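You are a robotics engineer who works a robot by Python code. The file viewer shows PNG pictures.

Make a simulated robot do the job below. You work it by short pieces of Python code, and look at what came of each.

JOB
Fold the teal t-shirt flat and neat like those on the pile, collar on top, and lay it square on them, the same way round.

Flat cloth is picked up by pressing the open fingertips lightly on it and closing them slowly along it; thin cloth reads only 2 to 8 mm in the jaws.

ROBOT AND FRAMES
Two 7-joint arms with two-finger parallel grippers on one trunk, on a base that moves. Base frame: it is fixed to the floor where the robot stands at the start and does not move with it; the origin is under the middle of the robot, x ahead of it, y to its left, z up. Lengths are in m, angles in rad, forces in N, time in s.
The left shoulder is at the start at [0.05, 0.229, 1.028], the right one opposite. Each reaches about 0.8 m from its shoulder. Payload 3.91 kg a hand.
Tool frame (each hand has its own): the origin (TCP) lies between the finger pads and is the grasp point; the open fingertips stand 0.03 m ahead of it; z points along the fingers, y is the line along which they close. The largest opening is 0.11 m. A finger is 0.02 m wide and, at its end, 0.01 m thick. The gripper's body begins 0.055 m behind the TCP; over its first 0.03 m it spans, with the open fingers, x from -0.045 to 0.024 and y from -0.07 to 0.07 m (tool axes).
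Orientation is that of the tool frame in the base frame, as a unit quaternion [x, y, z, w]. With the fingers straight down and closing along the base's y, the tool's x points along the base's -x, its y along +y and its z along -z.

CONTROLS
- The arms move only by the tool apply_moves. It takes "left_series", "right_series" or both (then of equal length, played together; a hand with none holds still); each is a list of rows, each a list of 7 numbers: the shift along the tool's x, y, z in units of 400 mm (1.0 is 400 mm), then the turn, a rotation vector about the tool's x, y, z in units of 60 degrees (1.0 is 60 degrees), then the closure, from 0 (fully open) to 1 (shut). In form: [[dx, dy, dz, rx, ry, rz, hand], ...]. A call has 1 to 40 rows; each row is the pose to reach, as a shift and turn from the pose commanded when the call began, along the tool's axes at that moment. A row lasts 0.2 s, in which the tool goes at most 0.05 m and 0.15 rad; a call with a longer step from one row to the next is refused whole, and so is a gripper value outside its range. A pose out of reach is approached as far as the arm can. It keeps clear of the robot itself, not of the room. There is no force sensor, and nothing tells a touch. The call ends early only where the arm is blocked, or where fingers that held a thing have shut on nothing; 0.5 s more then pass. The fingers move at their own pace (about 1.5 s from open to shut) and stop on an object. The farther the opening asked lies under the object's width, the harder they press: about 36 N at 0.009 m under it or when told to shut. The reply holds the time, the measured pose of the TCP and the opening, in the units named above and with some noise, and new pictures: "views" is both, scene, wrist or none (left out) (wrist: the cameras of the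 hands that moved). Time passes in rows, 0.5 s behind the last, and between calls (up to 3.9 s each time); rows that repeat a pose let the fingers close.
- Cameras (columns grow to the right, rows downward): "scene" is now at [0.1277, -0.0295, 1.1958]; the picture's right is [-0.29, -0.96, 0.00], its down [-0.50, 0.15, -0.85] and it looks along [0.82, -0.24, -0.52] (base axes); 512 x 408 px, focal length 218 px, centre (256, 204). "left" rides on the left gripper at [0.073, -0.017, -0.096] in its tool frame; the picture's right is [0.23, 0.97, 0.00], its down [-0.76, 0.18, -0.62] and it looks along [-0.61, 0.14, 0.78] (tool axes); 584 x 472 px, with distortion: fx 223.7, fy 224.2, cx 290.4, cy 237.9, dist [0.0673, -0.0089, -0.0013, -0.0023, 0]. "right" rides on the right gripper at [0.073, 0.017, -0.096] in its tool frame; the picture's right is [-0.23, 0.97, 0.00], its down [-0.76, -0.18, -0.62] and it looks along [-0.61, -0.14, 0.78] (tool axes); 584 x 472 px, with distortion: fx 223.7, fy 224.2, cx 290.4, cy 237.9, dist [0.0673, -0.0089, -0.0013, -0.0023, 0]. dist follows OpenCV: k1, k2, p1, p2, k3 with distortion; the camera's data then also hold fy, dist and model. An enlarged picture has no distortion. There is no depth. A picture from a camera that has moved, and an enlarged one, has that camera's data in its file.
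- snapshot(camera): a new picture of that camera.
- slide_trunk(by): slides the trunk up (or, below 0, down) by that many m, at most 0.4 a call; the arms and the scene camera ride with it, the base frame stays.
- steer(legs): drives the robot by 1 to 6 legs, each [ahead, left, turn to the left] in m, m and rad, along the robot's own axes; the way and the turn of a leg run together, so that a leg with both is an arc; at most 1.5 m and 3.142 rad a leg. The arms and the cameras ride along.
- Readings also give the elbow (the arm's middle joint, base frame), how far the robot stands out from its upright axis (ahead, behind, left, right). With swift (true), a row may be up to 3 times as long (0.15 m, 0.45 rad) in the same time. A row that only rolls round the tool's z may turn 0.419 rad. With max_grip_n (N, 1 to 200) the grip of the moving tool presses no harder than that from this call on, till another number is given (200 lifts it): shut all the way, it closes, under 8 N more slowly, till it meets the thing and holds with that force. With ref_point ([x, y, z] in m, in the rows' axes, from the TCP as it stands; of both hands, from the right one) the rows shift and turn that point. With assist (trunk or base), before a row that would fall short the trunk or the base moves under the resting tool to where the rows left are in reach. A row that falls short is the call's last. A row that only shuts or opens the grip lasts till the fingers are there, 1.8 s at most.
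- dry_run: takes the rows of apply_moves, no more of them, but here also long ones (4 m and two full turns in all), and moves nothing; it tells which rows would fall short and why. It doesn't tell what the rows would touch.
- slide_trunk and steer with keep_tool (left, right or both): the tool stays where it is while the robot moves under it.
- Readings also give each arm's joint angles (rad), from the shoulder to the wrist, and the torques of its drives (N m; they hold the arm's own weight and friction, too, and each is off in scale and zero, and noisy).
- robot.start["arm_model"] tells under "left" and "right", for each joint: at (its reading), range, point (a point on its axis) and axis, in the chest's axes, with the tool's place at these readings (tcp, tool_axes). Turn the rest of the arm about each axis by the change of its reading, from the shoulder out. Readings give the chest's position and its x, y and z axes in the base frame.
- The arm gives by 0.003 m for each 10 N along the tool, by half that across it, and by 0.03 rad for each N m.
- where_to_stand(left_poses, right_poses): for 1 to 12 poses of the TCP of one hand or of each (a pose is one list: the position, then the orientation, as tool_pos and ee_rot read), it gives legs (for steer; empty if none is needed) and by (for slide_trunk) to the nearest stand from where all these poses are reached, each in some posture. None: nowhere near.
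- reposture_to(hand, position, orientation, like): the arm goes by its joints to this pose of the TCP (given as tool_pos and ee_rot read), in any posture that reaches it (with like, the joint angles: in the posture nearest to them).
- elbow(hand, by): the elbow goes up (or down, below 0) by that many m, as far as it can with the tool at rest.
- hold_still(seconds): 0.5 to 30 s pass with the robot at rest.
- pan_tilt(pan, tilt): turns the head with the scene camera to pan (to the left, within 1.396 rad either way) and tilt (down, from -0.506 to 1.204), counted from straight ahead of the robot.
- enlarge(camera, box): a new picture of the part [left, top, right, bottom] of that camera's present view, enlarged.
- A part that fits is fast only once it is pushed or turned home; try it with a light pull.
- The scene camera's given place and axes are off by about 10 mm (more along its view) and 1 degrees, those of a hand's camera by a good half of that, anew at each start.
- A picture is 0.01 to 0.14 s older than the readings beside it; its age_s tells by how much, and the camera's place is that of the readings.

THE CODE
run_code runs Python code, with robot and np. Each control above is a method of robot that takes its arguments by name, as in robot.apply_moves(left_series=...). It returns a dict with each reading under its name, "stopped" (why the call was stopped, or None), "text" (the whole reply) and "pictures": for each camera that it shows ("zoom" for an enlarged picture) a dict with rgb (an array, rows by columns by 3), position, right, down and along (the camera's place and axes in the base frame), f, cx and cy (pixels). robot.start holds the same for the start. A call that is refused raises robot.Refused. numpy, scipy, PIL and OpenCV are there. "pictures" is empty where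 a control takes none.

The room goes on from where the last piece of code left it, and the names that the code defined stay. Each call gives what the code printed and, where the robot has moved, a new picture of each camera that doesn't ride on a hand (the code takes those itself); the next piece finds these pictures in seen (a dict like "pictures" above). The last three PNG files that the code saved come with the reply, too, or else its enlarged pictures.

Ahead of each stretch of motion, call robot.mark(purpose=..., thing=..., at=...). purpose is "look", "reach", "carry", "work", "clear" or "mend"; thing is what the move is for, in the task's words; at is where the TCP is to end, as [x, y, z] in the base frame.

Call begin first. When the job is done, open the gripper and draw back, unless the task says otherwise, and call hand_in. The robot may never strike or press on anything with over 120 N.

Request:
begin()

```text
The code runs in /workdir/runs/start0.
t: 0.0
left_tool_pos: [0.4184, -0.0151, 1.133]
left_ee_rot: [-0.003, 1.0, -0.003, 0.004]
left_width: 0.11
left_joint angles: [2.428, 0.075, -1.869, 1.176, 2.431, -1.724, 1.045]
left_joint torques: [11.9, 3.49, 2.94, -3.8, 0.02, -0.05, -0.02]
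left_elbow: [0.2581, 0.233, 1.259]
right_tool_pos: [0.2652, -0.386, 1.0606]
right_ee_rot: [0.001, 1.0, -0.002, 0.003]
right_width: 0.11
right_joint angles: [0.485, 2.086, 0.024, 2.07, -0.895, 1.785, -2.688]
right_joint torques: [1.57, 6.39, 2.84, -4.64, 0.15, -0.07, -0.06]
right_elbow: [-0.0041, -0.4991, 1.173]
trunk travel left (down, up): [-0.248, 0.255]
robot x, y, heading: [0.0026, 0.0016, 0.005]
stands out: [0.46, 0.3, 0.3, 0.57]
chest position: [-0.0, 0.0001, 1.0283]
chest axes: [[1.0, 0.0, 0.0], [0.0, 1.0, 0.0], [0.0, 0.0, 1.0]]
head pan, tilt: [-0.291, 0.55]
at 0 s; pictures: scene
```

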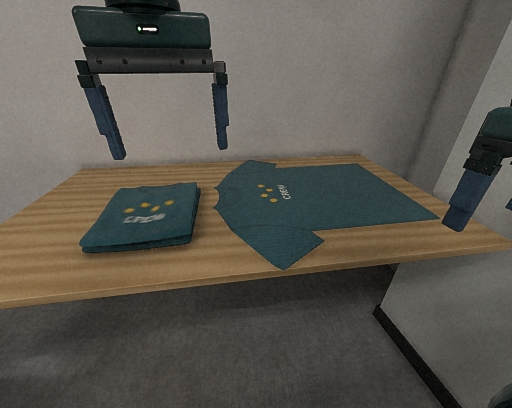

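```python
from PIL import Image
import cv2, json
print(robot.start.keys())
print({k:v for k,v in robot.start['pictures']['scene'].items() if k!='rgb'})
print(robot.start['arm_model'])
def save(p,name): Image.fromarray(p['rgb']).save(name)
z1=robot.enlarge(camera='scene',box=[60,150,240,290])['pictures']['zoom']
z2=robot.enlarge(camera='scene',box=[195,120,455,300])['pictures']['zoom']
print({k:v for k,v in z1.items() if k!='rgb'}, z1['rgb'].shape)
l=robot.snapshot(camera='left')['pictures']['left']
r=robot.snapshot(camera='right')['pictures']['right']
print({k:v for k,v in l.items() if k!='rgb'})
save(z1,'z1.png');save(z2,'z2.png')
Image.fromarray(np.hstack([l['rgb'],r['rgb']])).save('lr.png')
```

```text
dict_keys(['stopped', 'text', 't', 'left_tool_pos', 'left_ee_rot', 'left_width', 'left_joint angles', 'left_joint torques', 'left_elbow', 'right_tool_pos', 'right_ee_rot', 'right_width', 'right_joint angles', 'right_joint torques', 'right_elbow', 'trunk travel left (down, up)', 'robot x, y, heading', 'stands out', 'chest position', 'chest axes', 'head pan, tilt', 'pictures', 'arm_model'])
{'position': array([ 0.1277, -0.0295,  1.1958]), 'right': array([-0.2871, -0.9579,  0.    ]), 'down': array([-0.5012,  0.1502, -0.8522]), 'along': array([ 0.8163, -0.2447, -0.5232]), 'f': 218.1, 'cx': 256.0, 'cy': 204.0, 'age_s': 0.054}
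{'left': {'at': [2.42863, 0.07435, -1.86855, 1.17583, 2.43142, -1.72526, 1.04632], 'range': [[-1.15192, 2.96706], [-0.40143, 2.56563], [-2.56563, 2.56563], [0.03491, 2.51327], [-2.86234, 2.86234], [-2.00713, 2.00713], [-3.00197, 3.00197]], 'point': [[0.05, 0.1646, 0.0], [0.05, 0.229, 0.0], [0.1107, 0.2359, 0.0702], [0.2576, 0.233, 0.2311], [0.3154, 0.1599, 0.2617], [0.4172, -0.0137, 0.2949], [0.4175, -0.0141, 0.2399]], 'axis': [[0.0, -1.0, 0.0], [-0.7564, 0.0, 0.6541], [-0.6523, -0.0743, -0.7543], [0.7089, 0.2926, -0.6418], [-0.4987, 0.8513, -0.1628], [-0.8627, -0.5057, -0.002], [-0.0064, 0.0068, 1.0]], 'slides': [False, False, False, False, False, False, False], 'tcp': [0.4184, -0.015, 0.1049], 'tool_axes': [[-1.0, -0.0057, -0.0063], [-0.0057, 1.0, -0.0069], [0.0064, -0.0068, -1.0]]}, 'right': {'at': [0.48485, 2.08584, 0.02513, 2.07048, -0.89535, 1.7853, -2.68728], 'range': [[-1.15192, 2.96706], [-0.40143, 2.56563], [-2.56563, 2.56563], [0.03491, 2.51327], [-2.86234, 2.86234], [-2.00713, 2.00713], [-3.00197, 3.00197]], 'point': [[0.05, -0.1646, 0.0], [0.05, -0.229, 0.0], [0.0286, -0.3099, 0.0405], [-0.0037, -0.4985, 0.1448], [0.0849, -0.4726, 0.178], [0.2639, -0.3853, 0.2223], [0.2642, -0.3855, 0.1673]], 'axis': [[0.0, -1.0, 0.0], [-0.8847, 0.0, -0.4661], [-0.2296, -0.8703, 0.4358], [-0.4278, 0.4925, 0.758], [0.8774, 0.4278, 0.2172], [-0.4371, 0.8994, -0.0061], [0.0067, -0.0036, -1.0]], 'slides': [False, False, False, False, False, False, False], 'tcp': [0.2651, -0.386, 0.0323], 'tool_axes': [[-1.0, 0.002, -0.0067], [0.002, 1.0, -0.0035], [0.0067, -0.0036, -1.0]]}}
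{'position': array([ 0.1277, -0.0295,  1.1958]), 'right': array([-0.2871, -0.9579,  0.    ]), 'down': array([-0.5012,  0.1502, -0.8522]), 'along': array([ 0.8163, -0.2447, -0.5232]), 'f': 620.5, 'cx': 557.5, 'cy': 158.5, 'age_s': 0.054} (408, 512, 3)
{'position': array([ 0.3452, -0.0311,  1.2286]), 'right': array([-0.2331,  0.9724, -0.0083]), 'down': array([0.7564, 0.1867, 0.6269]), 'along': array([ 0.6112,  0.1399, -0.7791]), 'f': 223.7, 'cx': 290.4, 'cy': 237.9, 'fy': 224.2, 'dist': array([ 0.0673, -0.0089, -0.0013, -0.0023,  0.    ]), 'model': 'radial', 'age_s': 0.056}
at 0 s; pictures: z1.png, z2.png, lr.png
```

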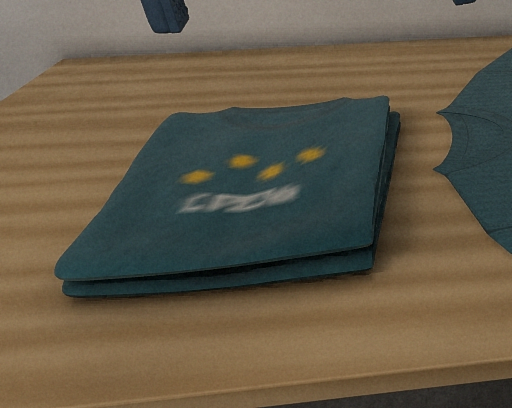

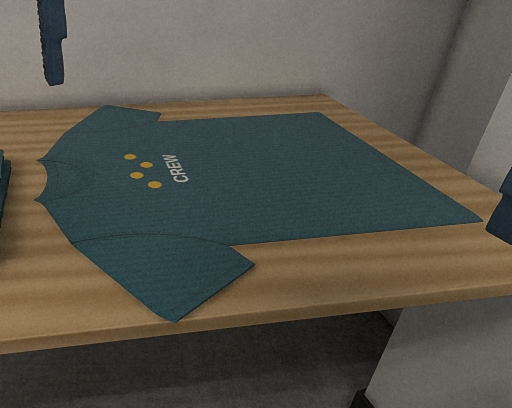

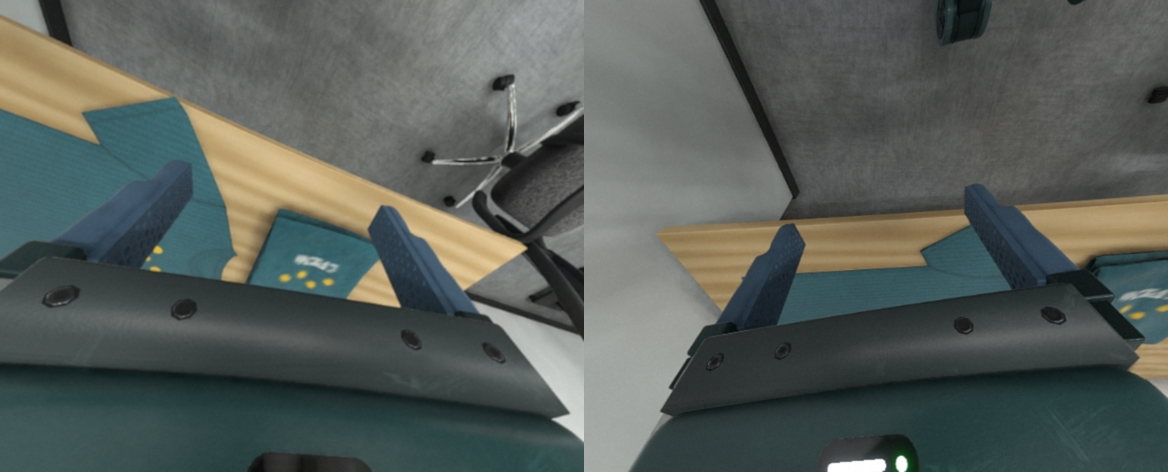

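```python
def ray(p,u,v):
    if 'dist' in p and p.get('dist') is not None and np.any(p['dist']):
        K=np.array([[p['f'],0,p['cx']],[0,p.get('fy',p['f']),p['cy']],[0,0,1]])
        x,y=cv2.undistortPoints(np.array([[[u,v]]],float),K,np.array(p['dist'],float))[0,0]
    else:
        x=(u-p['cx'])/p['f']; y=(v-p['cy'])/p.get('fy',p['f'])
    d=np.array(p['along'])+x*np.array(p['right'])+y*np.array(p['down'])
    return np.array(p['position']),d/np.linalg.norm(d)
def onz(p,u,v,z):
    o,d=ray(p,u,v); return o+d*(z-o[2])/d[2]
def tri(obs):
    A=np.zeros((3,3));b=np.zeros(3);R=[]
    for p,u,v in obs:
        o,d=ray(p,u,v);M=np.eye(3)-np.outer(d,d);A+=M;b+=M@o;R.append((o,M))
    x=np.linalg.solve(A,b)
    return x,[round(float(np.linalg.norm(M@(x-o))),4) for o,M in R]
def proj(p,P):
    P=np.atleast_2d(P)-np.array(p['position'])
    c=np.stack([P@np.array(p['right']),P@np.array(p['down']),P@np.array(p['along'])],-1)
    x=c[:,0]/c[:,2];y=c[:,1]/c[:,2]
    if p.get('dist') is not None:
        k1,k2,p1,p2,k3=p['dist'];r2=x*x+y*y;k=1+k1*r2+k2*r2**2+k3*r2**3
        x,y=x*k+2*p1*x*y+p2*(r2+2*x*x),y*k+p1*(r2+2*y*y)+2*p2*x*y
    return np.stack([p['cx']+p['f']*x,p['cy']+p.get('fy',p['f'])*y],-1)
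def zoom(cam,box): return robot.enlarge(camera=cam,box=box)['pictures']['zoom']
zl=zoom('left',[60,60,400,335])
zr=zoom('right',[300,180,584,410])
zs=zoom('scene',[195,155,295,235])
save(zl,'a.png');save(zr,'b.png');save(zs,'c.png')
print(zl['rgb'].shape)
```

```text
(475, 584, 3)
at 0 s; pictures: a.png, b.png, c.png
```

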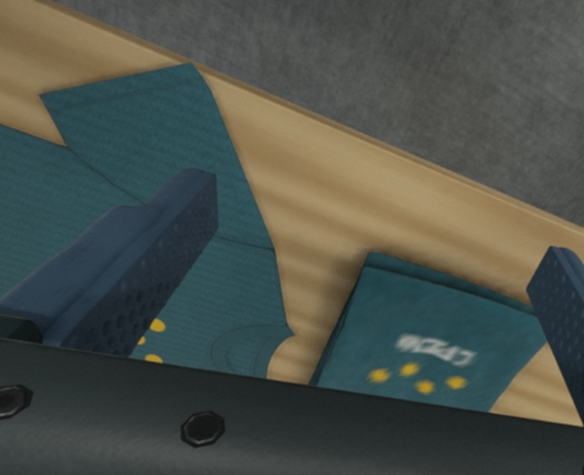

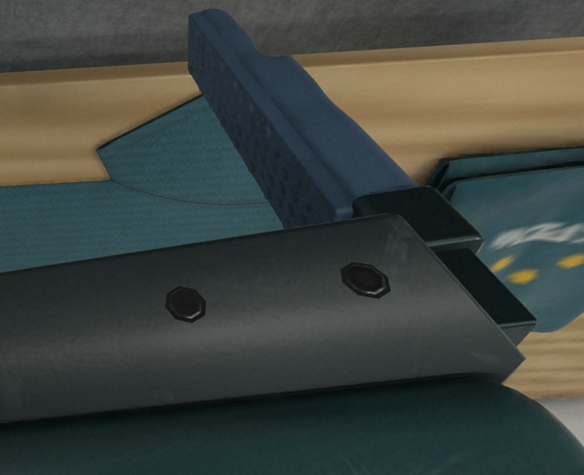

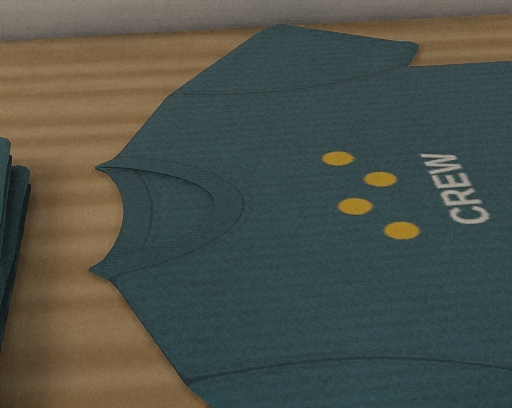

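```python
print(tri([(z2,255,265),(zl,39,95),(zr,96,150)]))
print(tri([(z2,255,265),(zr,96,150)]))
print(tri([(zl,39,95),(zr,96,150)]))
print(tri([(z2,177,322),(zl,192,62)]))
print(tri([(z2,229,245),(zl,67,146),(zr,110,181)]))
print(tri([(zs,89,269),(zl,295,334)]))
print(tri([(zs,187,385),(zl,274,249)]))
print('pile', tri([(z1,373,243),(zl,365,266),(zr,453,181)]))
sc=robot.start['pictures']['scene']
for z in [0.8,0.82,0.85]:
  print(z)
  for n,(u,v) in dict(hemN=(484,221),hemF=(319,112),pitN=(229,245),slN1=(255,265),slN2=(177,322),shN=(71,243),colN=(34,200),colF=(36,160),slF2=(106,105),slF1=(160,114),pitF=(158,121),tabFR=(323,95)).items():
    print(n,onz(z2,u,v,z).round(3))
```

```text
(array([ 0.51425215, -0.34556227,  0.80090352]), [0.0072, 0.0054, 0.0105])
(array([ 0.52651002, -0.34844709,  0.79145257]), [0.0075, 0.0075])
(array([ 0.511776  , -0.3459907 ,  0.80882345]), [0.0071, 0.0071])
(array([ 0.44435546, -0.1960391 ,  0.80198232]), [0.0018, 0.0018])
(array([ 0.56391098, -0.33445045,  0.7986975 ]), [0.0067, 0.0072, 0.011])
(array([ 0.77389086, -0.07108405,  0.79467351]), [0.0043, 0.0043])
(array([ 0.63369687, -0.10993939,  0.79405819]), [0.0042, 0.0042])
pile (array([0.62776402, 0.0016981 , 0.81399789]), [0.0053, 0.0075, 0.0098])
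0.8
hemN [ 0.496 -0.743  0.8  ]
hemF [ 0.972 -0.808  0.8  ]
pitN [ 0.558 -0.325  0.8  ]
slN1 [ 0.508 -0.338  0.8  ]
slN2 [ 0.446 -0.195  0.8  ]
shN [ 0.629 -0.104  0.8  ]
colN [ 0.763 -0.066  0.8  ]
colF [ 0.912 -0.088  0.8  ]
slF2 [ 1.176 -0.305  0.8  ]
slF1 [ 1.075 -0.418  0.8  ]
pitF [ 1.033 -0.396  0.8  ]
tabFR [ 1.079 -0.905  0.8  ]
0.82
hemN [ 0.477 -0.707  0.82 ]
hemF [ 0.93  -0.769  0.82 ]
pitN [ 0.536 -0.31   0.82 ]
slN1 [ 0.489 -0.322  0.82 ]
slN2 [ 0.429 -0.187  0.82 ]
shN [ 0.603 -0.1    0.82 ]
colN [ 0.731 -0.064  0.82 ]
colF [ 0.872 -0.085  0.82 ]
slF2 [ 1.123 -0.291  0.82 ]
slF1 [ 1.027 -0.398  0.82 ]
pitF [ 0.988 -0.378  0.82 ]
tabFR [ 1.031 -0.861  0.82 ]
0.85
hemN [ 0.449 -0.653  0.85 ]
hemF [ 0.866 -0.71   0.85 ]
pitN [ 0.503 -0.288  0.85 ]
slN1 [ 0.46  -0.299  0.85 ]
slN2 [ 0.405 -0.174  0.85 ]
shN [ 0.565 -0.095  0.85 ]
colN [ 0.683 -0.062  0.85 ]
colF [ 0.813 -0.081  0.85 ]
slF2 [ 1.043 -0.27   0.85 ]
slF1 [ 0.955 -0.369  0.85 ]
pitF [ 0.919 -0.35   0.85 ]
tabFR [ 0.959 -0.795  0.85 ]
at 0 s; pictures: none, as the robot has not moved
```

```python
def rect(ps,z,xr=(0.3,1.3),yr=(-1.0,0.5),res=0.00125,grid=True):
    xs=np.arange(xr[1],xr[0],-res); ys=np.arange(yr[1],yr[0],-res)
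    X,Y=np.meshgrid(xs,ys,indexing='ij')
    P=np.stack([X.ravel(),Y.ravel(),np.full(X.size,z)],-1)
    out=np.zeros(X.shape+(3,),np.uint8)
    for p in ps:
        uv=proj(p,P).reshape(X.shape+(2,)).astype(np.float32)
        dep=((P-np.array(p['position']))@np.array(p['along'])).reshape(X.shape)
        h,w=p['rgb'].shape[:2]
        ok=(uv[...,0]>=1)&(uv[...,0]<w-2)&(uv[...,1]>=1)&(uv[...,1]<h-2)&(dep>0)
        im=cv2.remap(p['rgb'],uv[...,0]-0.5,uv[...,1]-0.5,cv2.INTER_LINEAR)
        out[ok]=im[ok]
    out=np.clip(out.astype(float)*1.5,0,255).astype(np.uint8)
    if grid:
        for x in np.arange(np.ceil(xr[0]*10)/10,xr[1],0.1):
            r=int(round((xr[1]-x)/res)); 
            ov=out.copy();cv2.line(ov,(0,r),(out.shape[1],r),(255,255,255),1);out=cv2.addWeighted(ov,0.3,out,0.7,0)
            cv2.putText(out,'%.1f'%x,(2,r-2),0,0.4,(255,255,0),1)
        for y in np.arange(np.ceil(yr[0]*10)/10,yr[1],0.1):
            c=int(round((yr[1]-y)/res)); 
            ov=out.copy();cv2.line(ov,(c,0),(c,out.shape[0]),(255,255,255),1);out=cv2.addWeighted(ov,0.3,out,0.7,0)
            cv2.putText(out,'%.1f'%y,(c+2,12),0,0.4,(255,255,0),1)
    return out
def tiles(box,w=128,h=102):
    ps=[robot.snapshot(camera='scene')['pictures']['scene']]
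    for t in range(box[1],box[3],h-6):
        for l in range(box[0],box[2],w-6):
            l2=min(l,512-w);t2=min(t,408-h)
            ps.append(zoom('scene',[l2,t2,l2+w,t2+h]))
    return ps
T0=tiles([0,145,512,310])
Image.fromarray(rect(T0,0.797)).save('top.png')
```

```text
at 0 s; pictures: top.png
```

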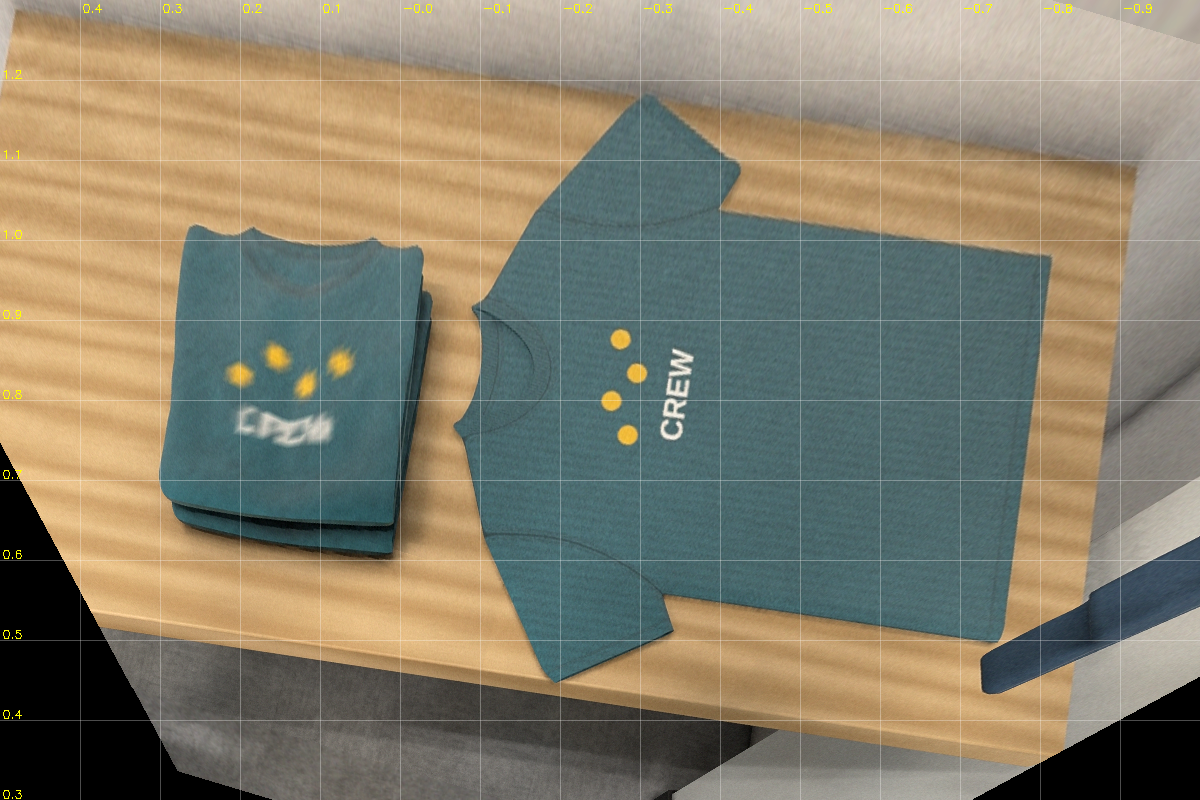

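```python
TH=-0.138
A=np.array([np.cos(TH),np.sin(TH),0]);B=np.array([-np.sin(TH),np.cos(TH),0]);Z=np.array([0,0,1.])
RT=np.stack([A,B,Z],1)
def toT(p): return np.asarray(p)@RT
def toB(p): return np.asarray(p)@RT.T
for n,(u,v) in dict(corner=(374,314),sk=(440,402)).items(): print(n,toT(onz(sc,u,v,0)).round(3))
for n,(u,v) in dict(sk0=(118,0),sk1=(212,197),wheel=(378,42),wheel2=(493,3),cast=(573,95)).items(): print(n,toT(onz(r,u,v,0)).round(3), onz(r,u,v,0).round(3))
for n,(u,v) in dict(c1=(428,158),c2=(502,83),c3=(568,108),c4=(450,200)).items(): print(n,toT(onz(l,u,v,0)).round(3))
print('seat',toT(onz(l,478,200,0.65)))
save(zoom('scene',[75,205,155,269]),'a.png')
save(zoom('scene',[145,175,225,255]),'b.png')
save(zoom('right',[300,0,584,200]),'c.png')
```

```text
corner [ 0.756 -0.795  0.   ]
sk [ 0.356 -0.834  0.   ]
sk0 [ 0.078 -0.917  0.   ] [-0.049 -0.919  0.   ]
sk1 [ 0.83  -0.847  0.   ] [ 0.706 -0.954  0.   ]
wheel [ 0.256 -0.009  0.   ] [ 0.252 -0.044  0.   ]
wheel2 [0.205 0.364 0.   ] [0.253 0.333 0.   ]
cast [0.523 0.813 0.   ] [0.63  0.733 0.   ]
c1 [0.49  0.852 0.   ]
c2 [0.134 0.908 0.   ]
c3 [0.106 1.264 0.   ]
c4 [0.643 1.155 0.   ]
seat [0.45960937 0.62258898 0.65      ]
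at 0 s; pictures: a.png, b.png, c.png
```

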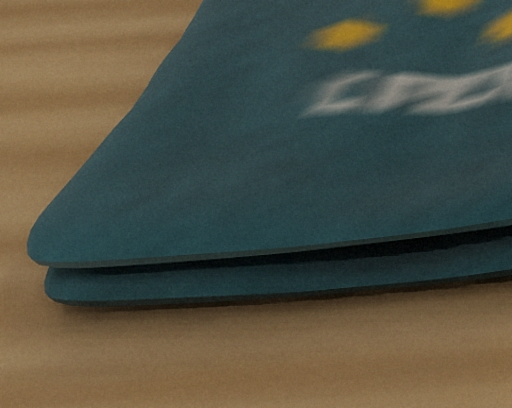

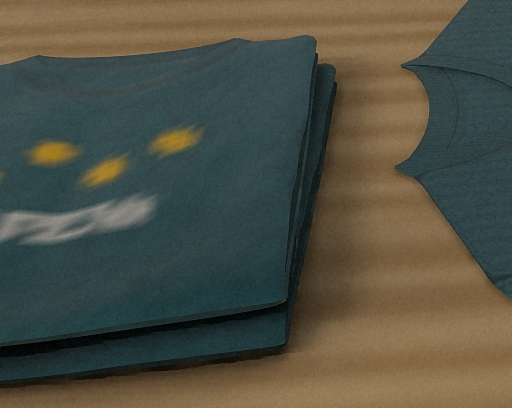

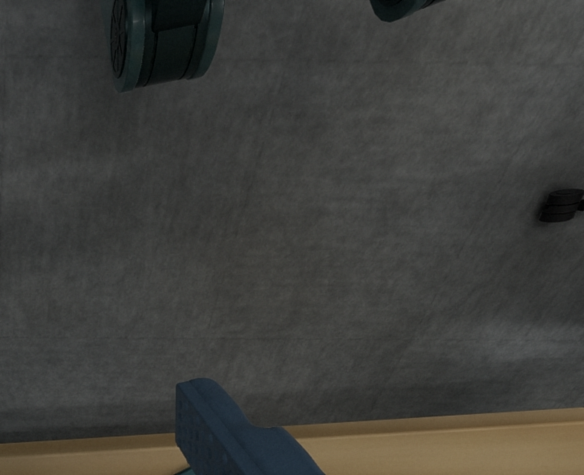

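```python
from scipy.spatial.transform import Rotation as Rot, Slerp
AM=robot.start['arm_model']
def fk(h,q):
    m=AM[h];T=np.eye(4);pts=[]
    for i in range(7):
        p=np.array(m['point'][i]);ax=np.array(m['axis'][i]);ax=ax/np.linalg.norm(ax)
        pts.append(T[:3,:3]@p+T[:3,3])
        R=Rot.from_rotvec(ax*(q[i]-m['at'][i])).as_matrix()
        M=np.eye(4);M[:3,:3]=R;M[:3,3]=p-R@p;T=T@M
    return T[:3,:3]@np.array(m['tcp'])+T[:3,3],T[:3,:3]@np.array(m['tool_axes']).T,np.array(pts)
for h in ['left','right']:
    p,R,pts=fk(h,robot.start[h+'_joint angles']);print(p,np.linalg.norm(pts[3]-pts[1]),np.linalg.norm(pts[5]-pts[3]),np.linalg.norm(p-pts[5]))
za=zoom('scene',[350,250,512,380]);zb=zoom('right',[80,0,300,240])
save(za,'a.png');save(zb,'b.png')
print(za['rgb'].shape,zb['rgb'].shape)
for z in [0.8,0.7,0.5]:
    print(z,[onz(r,u,0,z).round(3) for u in (400,450,500,583)])
```

```text
[ 0.41881187 -0.01486638  0.10466827] 0.31067824164215047 0.3006717333158398 0.19000823666358282
[ 0.26512826 -0.38611722  0.03218864] 0.3106138748511817 0.3007162284337423 0.19000507887588652
(408, 512, 3) (475, 584, 3)
0.8 [array([ 0.183, -0.247,  0.8  ]), array([ 0.196, -0.197,  0.8  ]), array([ 0.21 , -0.147,  0.8  ]), array([ 0.232, -0.065,  0.8  ])]
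0.7 [array([ 0.18 , -0.213,  0.7  ]), array([ 0.197, -0.148,  0.7  ]), array([ 0.215, -0.084,  0.7  ]), array([0.243, 0.02 , 0.7  ])]
0.5 [array([ 0.175, -0.145,  0.5  ]), array([ 0.2  , -0.052,  0.5  ]), array([0.225, 0.04 , 0.5  ]), array([0.266, 0.191, 0.5  ])]
at 0 s; pictures: a.png, b.png
```

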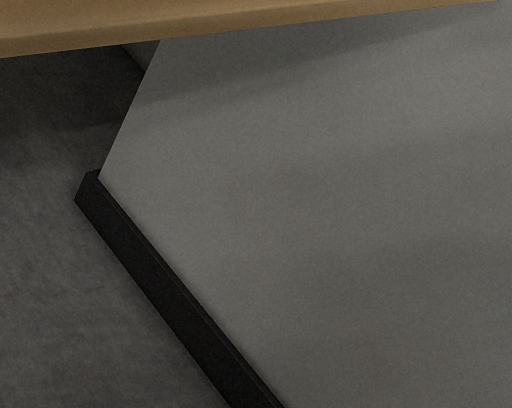

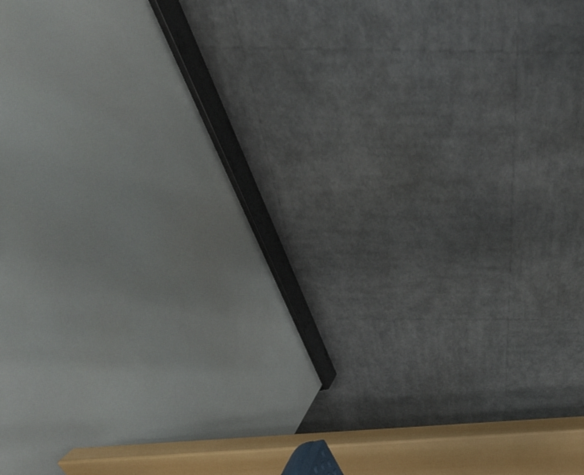

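```python
print(tri([(za,74,200),(zb,336,376)]))
for u,v in [(74,200),(229,407)]: print(onz(za,u,v,0).round(3),toT(onz(za,u,v,0)).round(3))
for u,v in [(336,376),(179,0)]: print(onz(zb,u,v,0).round(3),toT(onz(zb,u,v,0)).round(3))
print('table corner',toT(onz(zb,58,463,0.797)))
def rectT(ps,z,ar=(0.4,1.25),br=(-0.8,0.5),res=0.001,step=0.1,gain=1.5):
    xs=np.arange(ar[1],ar[0],-res); ys=np.arange(br[1],br[0],-res)
    X,Y=np.meshgrid(xs,ys,indexing='ij')
    P=toB(np.stack([X.ravel(),Y.ravel(),np.full(X.size,z)],-1))
    out=np.zeros(X.shape+(3,),np.uint8)
    for p in ps:
        uv=proj(p,P).reshape(X.shape+(2,)).astype(np.float32)
        dep=((P-np.array(p['position']))@np.array(p['along'])).reshape(X.shape)
        h,w=p['rgb'].shape[:2]
        ok=(uv[...,0]>=1)&(uv[...,0]<w-2)&(uv[...,1]>=1)&(uv[...,1]<h-2)&(dep>0.25*np.linalg.norm(P-np.array(p['position']),axis=1).reshape(X.shape))
        im=cv2.remap(p['rgb'],uv[...,0]-0.5,uv[...,1]-0.5,cv2.INTER_LINEAR)
        out[ok]=im[ok]
    out=np.clip(out.astype(float)*gain,0,255).astype(np.uint8)
    ov=out.copy()
    for x in np.arange(np.ceil(ar[0]/step)*step,ar[1],step):
        r_=int(round((ar[1]-x)/res));cv2.line(ov,(0,r_),(out.shape[1],r_),(255,255,255),1)
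    for y in np.arange(np.ceil(br[0]/step)*step,br[1],step):
        c=int(round((br[1]-y)/res));cv2.line(ov,(c,0),(c,out.shape[0]),(255,255,255),1)
    out=cv2.addWeighted(ov,0.25,out,0.75,0)
    for x in np.arange(np.ceil(ar[0]/step)*step,ar[1],step):
        cv2.putText(out,'%.2f'%x,(2,int(round((ar[1]-x)/res))-2),0,0.4,(255,255,0),1)
    for y in np.arange(np.ceil(br[0]/step)*step,br[1],step):
        cv2.putText(out,'%.2f'%y,(int(round((br[1]-y)/res))+2,12),0,0.4,(255,255,0),1)
    return out
Image.fromarray(rectT(T0,0.797)).save('top.png')
```

```text
(array([ 0.71953289, -0.98149228, -0.12963648]), [0.0181, 0.0181])
[ 0.644 -0.884  0.   ] [ 0.759 -0.787  0.   ]
[ 0.32  -0.872  0.   ] [ 0.437 -0.819  0.   ]
[ 0.684 -0.922  0.   ] [ 0.804 -0.82   0.   ]
[-0.053 -0.876  0.   ] [ 0.068 -0.875  0.   ]
table corner [ 0.481563   -0.78490957  0.797     ]
at 0 s; pictures: top.png
```

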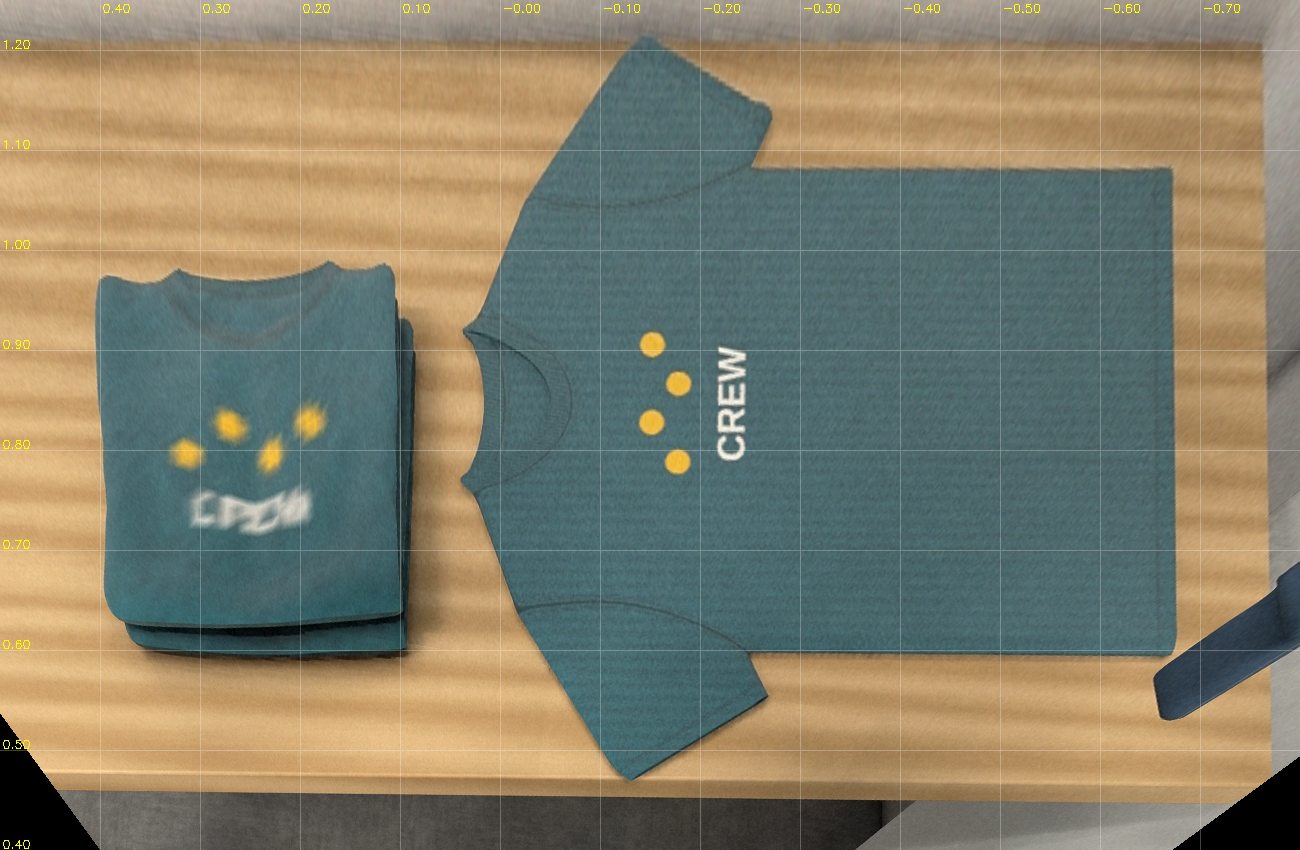

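```python
ST={'r':robot.start}
def upd(res):
    ST['r']=res; return res
def meas(h,res=None):
    res=res or ST['r']; return np.array(res[h+'_tool_pos']),Rot.from_quat(res[h+'_ee_rot'])
def oriT(head,tilt=0,tdir=0):
    # table frame: tool x heading (deg), fingers lean by tilt (deg) toward heading tdir
    x=np.array([np.cos(np.radians(head)),np.sin(np.radians(head)),0]);z=np.array([0,0,-1.]);R=np.stack([x,np.cross(z,x),z],1)
    d=np.array([np.cos(np.radians(tdir)),np.sin(np.radians(tdir)),0])
    return Rot.from_rotvec(np.cross(z,d)*np.radians(tilt))*Rot.from_matrix(R)
RTr=Rot.from_matrix(RT)
def rows_from(p0,R0,poses):
    out=[]
    for p,R,c in poses:
        out.append([*(R0.inv().apply(p-p0)/0.4),*((R0.inv()*R).as_rotvec()/(np.pi/3)),float(c)])
    return [[float(v) for v in r_] for r_ in out]
def test(h,stand,seq):
    p0,R0=meas(h)
    poses=[(np.array([a-stand[0],b-stand[1],z]),R,0) for a,b,z,R in seq]
    res=robot.dry_run(**{h+'_series':rows_from(p0,R0,poses)})
    return res
stand=(0.20,-0.26)
for h,b in [('left',-0.022),('right',-0.648)]:
    seq=[(0.70,b,0.95,oriT(90)),(0.70,b,0.825,oriT(90)),(0.78,b,0.98,oriT(90,10)),(0.84,b,1.06,oriT(90,20)),(0.70,b,0.92,oriT(90,30)),(0.56,b,0.83,oriT(90,35)),(0.52,b,0.92,oriT(90,20)),(0.82,b,0.90,oriT(90,0)),(0.82,b,0.825,oriT(90,0)),(0.58,b,1.06,oriT(90,0)),(0.82,b,0.83,oriT(90,-15))]
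    res=test(h,stand,seq);print(res.keys());print(res['text'])
```

```text
dict_keys(['stopped', 'text', 'left hand would fall short', 'pictures'])
left hand would fall short: row 6, 7, 11 (row 6: joint 4 at its end (1 is at the shoulder); short by 0.027 m and 0.017 rad; no clear posture reaches the last pose from here; it does with the base 0.1 m ahead and 0.0 to the left; it does with the tool turned by [0.349, -0.367, -0.105] rad about the base axes; with assist the robot looks for a place from which the rows are in reach)
dict_keys(['stopped', 'text', 'right hand would fall short', 'pictures'])
right hand would fall short: row 8, 9, 11 (row 8: joint 1, 2 at its end (1 is at the shoulder); short by 0.017 m and 0.017 rad; no clear posture reaches the last pose from here; it does with the base 0.1 m ahead and 0.0 to the left; it does with the tool turned by [0.0, -0.524, 0.0] rad about the base axes; with assist the robot looks for a place from which the rows are in reach)
at 0 s; pictures: scene
```

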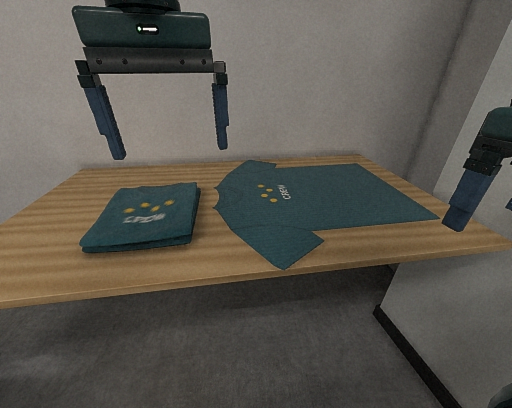

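```python
from scipy.optimize import least_squares
def ik(h,p,R,q0,w=0.02,qref=None):
    rg=np.array(AM[h]['range']);qref=np.array(q0 if qref is None else qref)
    Rm=R.as_matrix()
    def f(q):
        pp,RR,_=fk(h,q)
        return np.r_[(pp-p)*10,Rot.from_matrix(RR@Rm.T).as_rotvec()*2,(q-qref)*w]
    s=least_squares(f,np.clip(q0,rg[:,0]+0.03,rg[:,1]-0.03),bounds=(rg[:,0]+0.02,rg[:,1]-0.02),max_nfev=40)
    pp,RR,pts=fk(h,s.x)
    return s.x,np.linalg.norm(pp-p),np.linalg.norm(Rot.from_matrix(RR@Rm.T).as_rotvec()),pts[3]
def simu(h,stand,zc,seq,q=None,n=4):
    q=np.array(ST['r'][h+'_joint angles'] if q is None else q);p0,R0,_=fk(h,q);R0=Rot.from_matrix(R0)
    for a,b,z,R in seq:
        p=np.array([a-stand[0],b-stand[1],z-zc]);sl=Slerp([0,1],Rot.concatenate([R0,R]))
        for t in np.linspace(0,1,n+1)[1:]:
            q,e,er,el=ik(h,p0+(p-p0)*t,sl(t),q)
        p0,R0=p,R
        print(h[0],(a,b,z),'err %.3f %.3f'%(e,er),q.round(2),'elbow',(el+np.array([stand[0],stand[1],zc])).round(2))
    return q
for stand,zc in [((0.20,-0.28),1.028),((0.24,-0.28),1.15)]:
  print(stand,zc)
  for h,b in [('left',-0.022),('right',-0.648)]:
    seq=[(0.70,b,0.95,oriT(90)),(0.70,b,0.825,oriT(90)),(0.78,b,0.98,oriT(90,10)),(0.84,b,1.06,oriT(90,20)),(0.70,b,0.92,oriT(90,30)),(0.56,b,0.83,oriT(90,30)),(0.54,b,0.92,oriT(90,15)),(0.82,b,0.90,oriT(90,0)),(0.82,b,0.825,oriT(90,0)),(0.58,b,1.06,oriT(90,0)),(0.82,b,0.83,oriT(90,-15))]
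    simu(h,stand,zc,seq)
```

```text
(0.2, -0.28) 1.028
l (0.7, -0.022, 0.95) err 0.000 0.000 [ 2.06  0.79 -1.93  1.55  1.91 -1.58 -0.87] elbow [0.46 0.16 1.13]
l (0.7, -0.022, 0.825) err 0.000 0.000 [ 1.86  0.81 -2.02  1.61  1.76 -1.33 -0.83] elbow [0.47 0.16 1.08]
l (0.78, -0.022, 0.98) err 0.000 0.000 [ 2.03  0.65 -1.9   1.26  1.84 -1.5  -1.01] elbow [0.48 0.12 1.14]
l (0.84, -0.022, 1.06) err 0.000 0.000 [ 2.07  0.48 -1.86  0.9   1.81 -1.49 -1.18] elbow [0.5  0.08 1.16]
l (0.7, -0.022, 0.92) err 0.000 0.000 [ 2.07  1.03 -1.99  2.01  1.37 -1.18 -0.54] elbow [0.41 0.2  1.11]
l (0.56, -0.022, 0.83) err 0.008 0.031 [ 1.97  1.3  -2.15  2.49  1.   -1.21 -0.26] elbow [0.35 0.24 1.06]
l (0.54, -0.022, 0.92) err 0.000 0.000 [ 2.23  1.26 -1.96  2.42  1.65 -1.48 -0.45] elbow [0.34 0.24 1.09]
l (0.82, -0.022, 0.9) err 0.000 0.000 [ 1.81  0.44 -1.91  0.83  1.88 -1.55 -1.22] elbow [0.53 0.06 1.09]
l (0.82, -0.022, 0.825) err 0.000 0.000 [ 1.69  0.45 -1.93  0.86  1.86 -1.41 -1.2 ] elbow [0.54 0.07 1.06]
l (0.58, -0.022, 1.06) err 0.000 0.000 [ 2.33  0.97 -1.78  1.85  2.1  -1.85 -0.66] elbow [0.39 0.19 1.16]
l (0.82, -0.022, 0.83) err 0.005 0.022 [ 1.57  0.11 -1.94  0.14  1.94 -1.76 -1.55] elbow [ 0.56 -0.04  1.02]
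r (0.7, -0.648, 0.95) err 0.000 0.000 [-0.61  2.55  0.26  1.44 -0.68  1.22 -1.42] elbow [ 0.41 -0.68  1.23]
r (0.7, -0.648, 0.825) err 0.000 0.000 [-0.84  2.53  0.24  1.51 -0.75  0.92 -1.37] elbow [ 0.45 -0.68  1.18]
r (0.78, -0.648, 0.98) err 0.000 0.000 [-0.8   2.55  0.51  1.14 -0.8   1.24 -1.43] elbow [ 0.45 -0.67  1.2 ]
r (0.84, -0.648, 1.06) err 0.000 0.001 [-1.08  2.55  1.27  0.75 -1.33  1.51 -1.44] elbow [ 0.49 -0.67  1.15]
r (0.7, -0.648, 0.92) err 0.000 0.000 [-1.06  1.86  1.16  1.91 -1.72  1.17 -0.91] elbow [ 0.35 -0.8   1.07]
r (0.56, -0.648, 0.83) err 0.000 0.000 [-1.13  1.38  1.03  2.4  -2.05  1.15 -0.83] elbow [ 0.22 -0.82  1.  ]
r (0.54, -0.648, 0.92) err 0.000 0.000 [-0.95  1.52  1.26  2.29 -1.55  1.62 -0.9 ] elbow [ 0.26 -0.82  1.03]
r (0.82, -0.648, 0.9) err 0.014 0.067 [-1.13  2.55  0.79  0.92 -0.97  1.34 -1.44] elbow [ 0.5  -0.67  1.13]
r (0.82, -0.648, 0.825) err 0.025 0.106 [-1.13  2.55  0.57  1.07 -0.85  1.07 -1.44] elbow [ 0.49 -0.67  1.12]
r (0.58, -0.648, 1.06) err 0.000 0.000 [-0.14  2.25  0.39  1.75 -0.87  1.61 -1.19] elbow [ 0.3  -0.75  1.22]
r (0.82, -0.648, 0.83) err 0.049 0.223 [-1.13  2.55  0.6   1.03 -0.84  1.26 -1.45] elbow [ 0.49 -0.67  1.12]
(0.24, -0.28) 1.15
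l (0.7, -0.022, 0.95) err 0.000 0.000 [ 1.94  0.88 -2.1   1.8   1.75 -1.3  -0.74] elbow [0.49 0.18 1.22]
l (0.7, -0.022, 0.825) err 0.000 0.000 [ 1.69  0.81 -2.18  1.7   1.59 -1.04 -0.71] elbow [0.52 0.16 1.17]
l (0.78, -0.022, 0.98) err 0.000 0.000 [ 1.94  0.78 -2.05  1.58  1.71 -1.23 -0.83] elbow [0.51 0.15 1.22]
l (0.84, -0.022, 1.06) err 0.000 0.000 [ 2.01  0.7  -1.98  1.39  1.71 -1.23 -0.92] elbow [0.52 0.14 1.25]
l (0.7, -0.022, 0.92) err 0.000 0.000 [ 1.87  1.07 -2.16  2.16  0.97 -1.02 -0.28] elbow [0.45 0.21 1.19]
l (0.56, -0.022, 0.83) err 0.000 0.000 [ 1.55  1.24 -2.33  2.48  0.32 -1.11  0.09] elbow [0.4  0.24 1.13]
l (0.54, -0.022, 0.92) err 0.014 0.061 [ 1.99  1.29 -2.24  2.49  1.23 -1.24 -0.34] elbow [0.39 0.24 1.18]
l (0.82, -0.022, 0.9) err 0.000 0.000 [ 1.68  0.58 -1.99  1.15  1.81 -1.28 -1.06] elbow [0.56 0.1  1.17]
l (0.82, -0.022, 0.825) err 0.000 0.000 [ 1.54  0.53 -2.01  1.05  1.78 -1.16 -1.09] elbow [0.57 0.09 1.13]
l (0.58, -0.022, 1.06) err 0.000 0.000 [ 2.19  1.15 -1.9   2.22  1.91 -1.62 -0.54] elbow [0.41 0.22 1.23]
l (0.82, -0.022, 0.83) err 0.000 0.000 [ 1.45  0.32 -1.95  0.59  1.93 -1.5  -1.34] elbow [0.59 0.03 1.11]
r (0.7, -0.648, 0.95) err 0.000 0.000 [-0.72  2.46  0.18  1.7  -0.85  0.88 -1.29] elbow [ 0.47 -0.7   1.32]
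r (0.7, -0.648, 0.825) err 0.000 0.000 [-1.08  2.5   0.21  1.6  -0.91  0.62 -1.25] elbow [ 0.52 -0.69  1.25]
r (0.78, -0.648, 0.98) err 0.000 0.000 [-0.81  2.5   0.29  1.48 -0.83  0.86 -1.34] elbow [ 0.49 -0.69  1.31]
r (0.84, -0.648, 1.06) err 0.000 0.000 [-0.79  2.55  0.38  1.29 -0.79  0.9  -1.39] elbow [ 0.49 -0.68  1.32]
r (0.7, -0.648, 0.92) err 0.000 0.000 [-0.62  2.2   0.08  2.05 -2.01  0.47 -0.39] elbow [ 0.41 -0.76  1.29]
r (0.56, -0.648, 0.83) err 0.000 0.000 [-0.35  1.82 -0.5   2.35 -2.83  0.64 -0.03] elbow [ 0.33 -0.81  1.21]
r (0.54, -0.648, 0.92) err 0.000 0.000 [-0.33  2.55 -0.47  2.44 -2.07  0.19 -0.22] elbow [ 0.39 -0.69  1.38]
r (0.82, -0.648, 0.9) err 0.015 0.062 [-1.13  2.55  0.45  1.19 -0.81  0.95 -1.42] elbow [ 0.53 -0.68  1.24]
r (0.82, -0.648, 0.825) err 0.047 0.145 [-1.13  2.55  0.3   1.35 -0.78  0.65 -1.39] elbow [ 0.53 -0.68  1.24]
r (0.58, -0.648, 1.06) err 0.000 0.000 [-0.04  2.47 -0.13  2.11 -0.79  1.04 -1.3 ] elbow [ 0.32 -0.7   1.39]
r (0.82, -0.648, 0.83) err 0.066 0.249 [-1.13  2.55  0.34  1.29 -0.74  0.88 -1.44] elbow [ 0.53 -0.68  1.24]
at 0 s; pictures: none, as the robot has not moved
```

```python
qr=np.array(ST['r']['right_joint angles'])
rng=np.random.default_rng(0)
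for head in (90,-90):
    sols=[]
    for j5,j6 in [(-1.9,1.6),(1.2,-1.6),(1.9,1.6),(-1.2,-1.6)]:
      for j7 in (-2,0,2):
        q,e,er,el=ik('right',np.array([0.46,-0.38,-0.02]),oriT(head),np.array([2.1,0.9,1.93,1.7,j5,j6,j7]),w=0.005)
        if e<0.002 and er<0.01 and not any(np.abs(q-s).max()<0.5 for s in sols):
            sols.append(q);print(head,q.round(2),el.round(2),np.abs(q-qr).round(1))
```

```text
90 [ 2.6  -0.08  2.55  1.52  0.38  1.22 -2.2 ] [ 0.22 -0.22  0.26] [2.1 2.2 2.5 0.5 1.3 0.6 0.5]
90 [ 2.51 -0.19  2.37  1.53 -2.56 -1.28  0.8 ] [ 0.24 -0.18  0.24] [2.  2.3 2.4 0.5 1.7 3.1 3.5]
-90 [ 2.59 -0.09  2.53  1.53 -2.75 -1.22 -2.22] [ 0.23 -0.21  0.26] [2.1 2.2 2.5 0.5 1.9 3.  0.5]
-90 [ 2.58 -0.1   2.51  1.53  0.42  1.23  0.91] [ 0.23 -0.21  0.25] [2.1 2.2 2.5 0.5 1.3 0.6 3.6]
-90 [ 2.21 -0.38  1.91  1.53  0.98  1.54  0.54] [ 0.29 -0.13  0.17] [1.7 2.5 1.9 0.5 1.9 0.2 3.2]
at 0 s; pictures: none, as the robot has not moved
```

```python
for head in (90,-90):
    sols=[]
    for j5,j6 in [(-1.2,1.6),(1.9,-1.6)]:
      for j7 in (-2,0,2):
        q,e,er,el=ik('right',np.array([0.46,-0.38,-0.02]),oriT(head),np.array([2.1,0.9,-1.93,1.7,j5,j6,j7]),w=0.005,qref=None)
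        if e<0.002 and er<0.01 and not any(np.abs(q-s).max()<0.5 for s in sols):
            sols.append(q);print(head,q.round(2),el.round(2),np.abs(q-qr).round(1))
```

```text
90 [ 2.28  1.04 -2.02  1.52 -1.24  1.76 -1.13] [ 0.19 -0.49  0.11] [1.8 1.  2.  0.5 0.3 0.  1.6]
90 [ 2.36  1.02 -2.13  1.53  1.95 -1.72  1.99] [ 0.18 -0.48  0.12] [1.9 1.1 2.2 0.5 2.8 3.5 4.7]
-90 [ 2.36  1.02 -2.14  1.52 -1.19  1.72  1.99] [ 0.18 -0.48  0.12] [1.9 1.1 2.2 0.5 0.3 0.1 4.7]
-90 [ 2.27  1.04 -2.01  1.53  1.9  -1.77 -1.13] [ 0.19 -0.49  0.1 ] [1.8 1.  2.  0.5 2.8 3.6 1.6]
at 0 s; pictures: none, as the robot has not moved
```

```python
def show(res,keys=('left_tool_pos','right_tool_pos','left_width','right_width','left_elbow','right_elbow')):
    upd(res)
    print('t',res.get('t'),'stopped',res['stopped'])
    for k in keys:
        v=res[k]; print(' ',k,toT(v).round(4) if np.ndim(v) else v)
    x,y,h=res['robot x, y, heading'];print('  stand',toT([x,y,0]).round(3)[:2],round(h-TH,3),'chest z',res['chest position'][2],'out',res['stands out'])
    print('  qL',res['left_joint angles'],'\n  qR',res['right_joint angles'])
def leg_to(a,b,head=TH):
    x,y,h=ST['r']['robot x, y, heading'];d=toB([a,b,0])[:2]-np.array([x,y]);th=head-h
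    ang=-(h+th/2);c,s=np.cos(ang),np.sin(ang);v=np.array([c*d[0]-s*d[1],s*d[0]+c*d[1]])/np.sinc(th/2/np.pi)
    return [float(v[0]),float(v[1]),float(th)]
robot.mark(purpose='reach',thing='teal t-shirt, hem',at=[0.46,-0.38,1.01])
res=robot.reposture_to(hand='right',position=[0.46,-0.38,1.01],orientation=[float(v) for v in oriT(90).as_quat()],like=[2.28,1.04,-2.02,1.52,-1.24,1.76,-1.13])
show(res)
```

```text
t 3.7 stopped None
  left_tool_pos [0.4163 0.0425 1.1333]
  right_tool_pos [ 0.5079 -0.3136  1.0104]
  left_width 0.11
  right_width 0.11
  left_elbow [0.2223 0.2661 1.2601]
  right_elbow [ 0.2542 -0.4574  1.1271]
  stand [0.002 0.002] 0.143 chest z 1.0289 out [0.53, 0.3, 0.3, 0.55]
  qL [2.431, 0.073, -1.873, 1.176, 2.435, -1.723, 1.045] 
  qR [2.229, 1.049, -1.943, 1.517, -1.26, 1.798, -1.126]
at 4 s; pictures: scene
```

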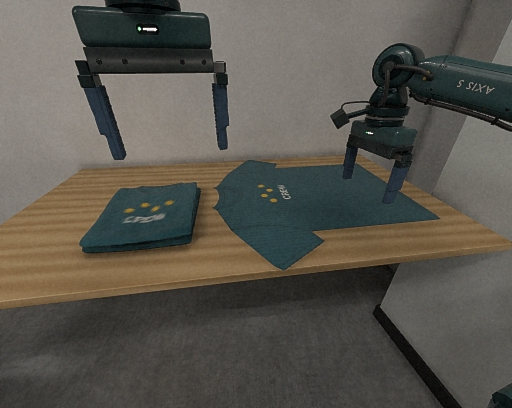

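```python
R1=robot.snapshot(camera='right')['pictures']['right']
leg=leg_to(0.17,-0.23);print(leg)
robot.mark(purpose='reach',thing='teal t-shirt',at=[float(v) for v in toB([0.63,-0.61,1.08])])
show(robot.slide_trunk(by=0.07))
show(robot.steer(legs=[leg]))
robot.mark(purpose='look',thing='teal t-shirt',at=[float(v) for v in toB([0.63,-0.61,1.08])])
show(robot.pan_tilt(pan=-0.05,tilt=0.92))
S1=robot.snapshot(camera='scene')['pictures']['scene']
print(toT(S1['position']))
L1=robot.snapshot(camera='left')['pictures']['left'];R2=robot.snapshot(camera='right')['pictures']['right']
Image.fromarray(np.hstack([L1['rgb'],R2['rgb']])).save('lr.png')
T1=tiles([0,60,512,330])
Image.fromarray(rectT(T1,0.797)).save('top.png')
```

```text
[0.1507751543690661, -0.24353367164854628, -0.14300000000000002]
t 5.1 stopped None
  left_tool_pos [0.417  0.0429 1.2021]
  right_tool_pos [ 0.5083 -0.3131  1.0786]
  left_width 0.11
  right_width 0.11
  left_elbow [0.2227 0.2662 1.329 ]
  right_elbow [ 0.2544 -0.4584  1.1971]
  stand [0.002 0.002] 0.143 chest z 1.0975 out [0.53, 0.3, 0.3, 0.55]
  qL [2.429, 0.075, -1.873, 1.176, 2.433, -1.724, 1.045] 
  qR [2.236, 1.051, -1.95, 1.524, -1.262, 1.791, -1.124]
t 7.8 stopped None
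  left_tool_pos [ 0.5828 -0.2624  1.2028]
  right_tool_pos [ 0.6185 -0.6282  1.0799]
  left_width 0.11
  right_width 0.11
  left_elbow [ 0.4256 -0.0115  1.3288]
  right_elbow [ 0.3451 -0.7325  1.197 ]
  stand [ 0.166 -0.24 ] -0.019 chest z 1.0977 out [0.53, 0.3, 0.3, 0.55]
  qL [2.431, 0.073, -1.871, 1.175, 2.435, -1.726, 1.044] 
  qR [2.238, 1.051, -1.948, 1.522, -1.26, 1.792, -1.126]
t 9.0 stopped None
  left_tool_pos [ 0.5823 -0.2612  1.203 ]
  right_tool_pos [ 0.6183 -0.6269  1.08  ]
  left_width 0.11
  right_width 0.11
  left_elbow [ 0.4246 -0.0106  1.3288]
  right_elbow [ 0.3449 -0.7317  1.1968]
  stand [ 0.166 -0.239] -0.019 chest z 1.0975 out [0.53, 0.3, 0.3, 0.55]
  qL [2.431, 0.073, -1.871, 1.175, 2.435, -1.724, 1.044] 
  qR [2.238, 1.049, -1.948, 1.522, -1.26, 1.792, -1.126]
[ 0.27695116 -0.2458391   1.2303    ]
at 9 s; pictures: scene, lr.png, top.png
```

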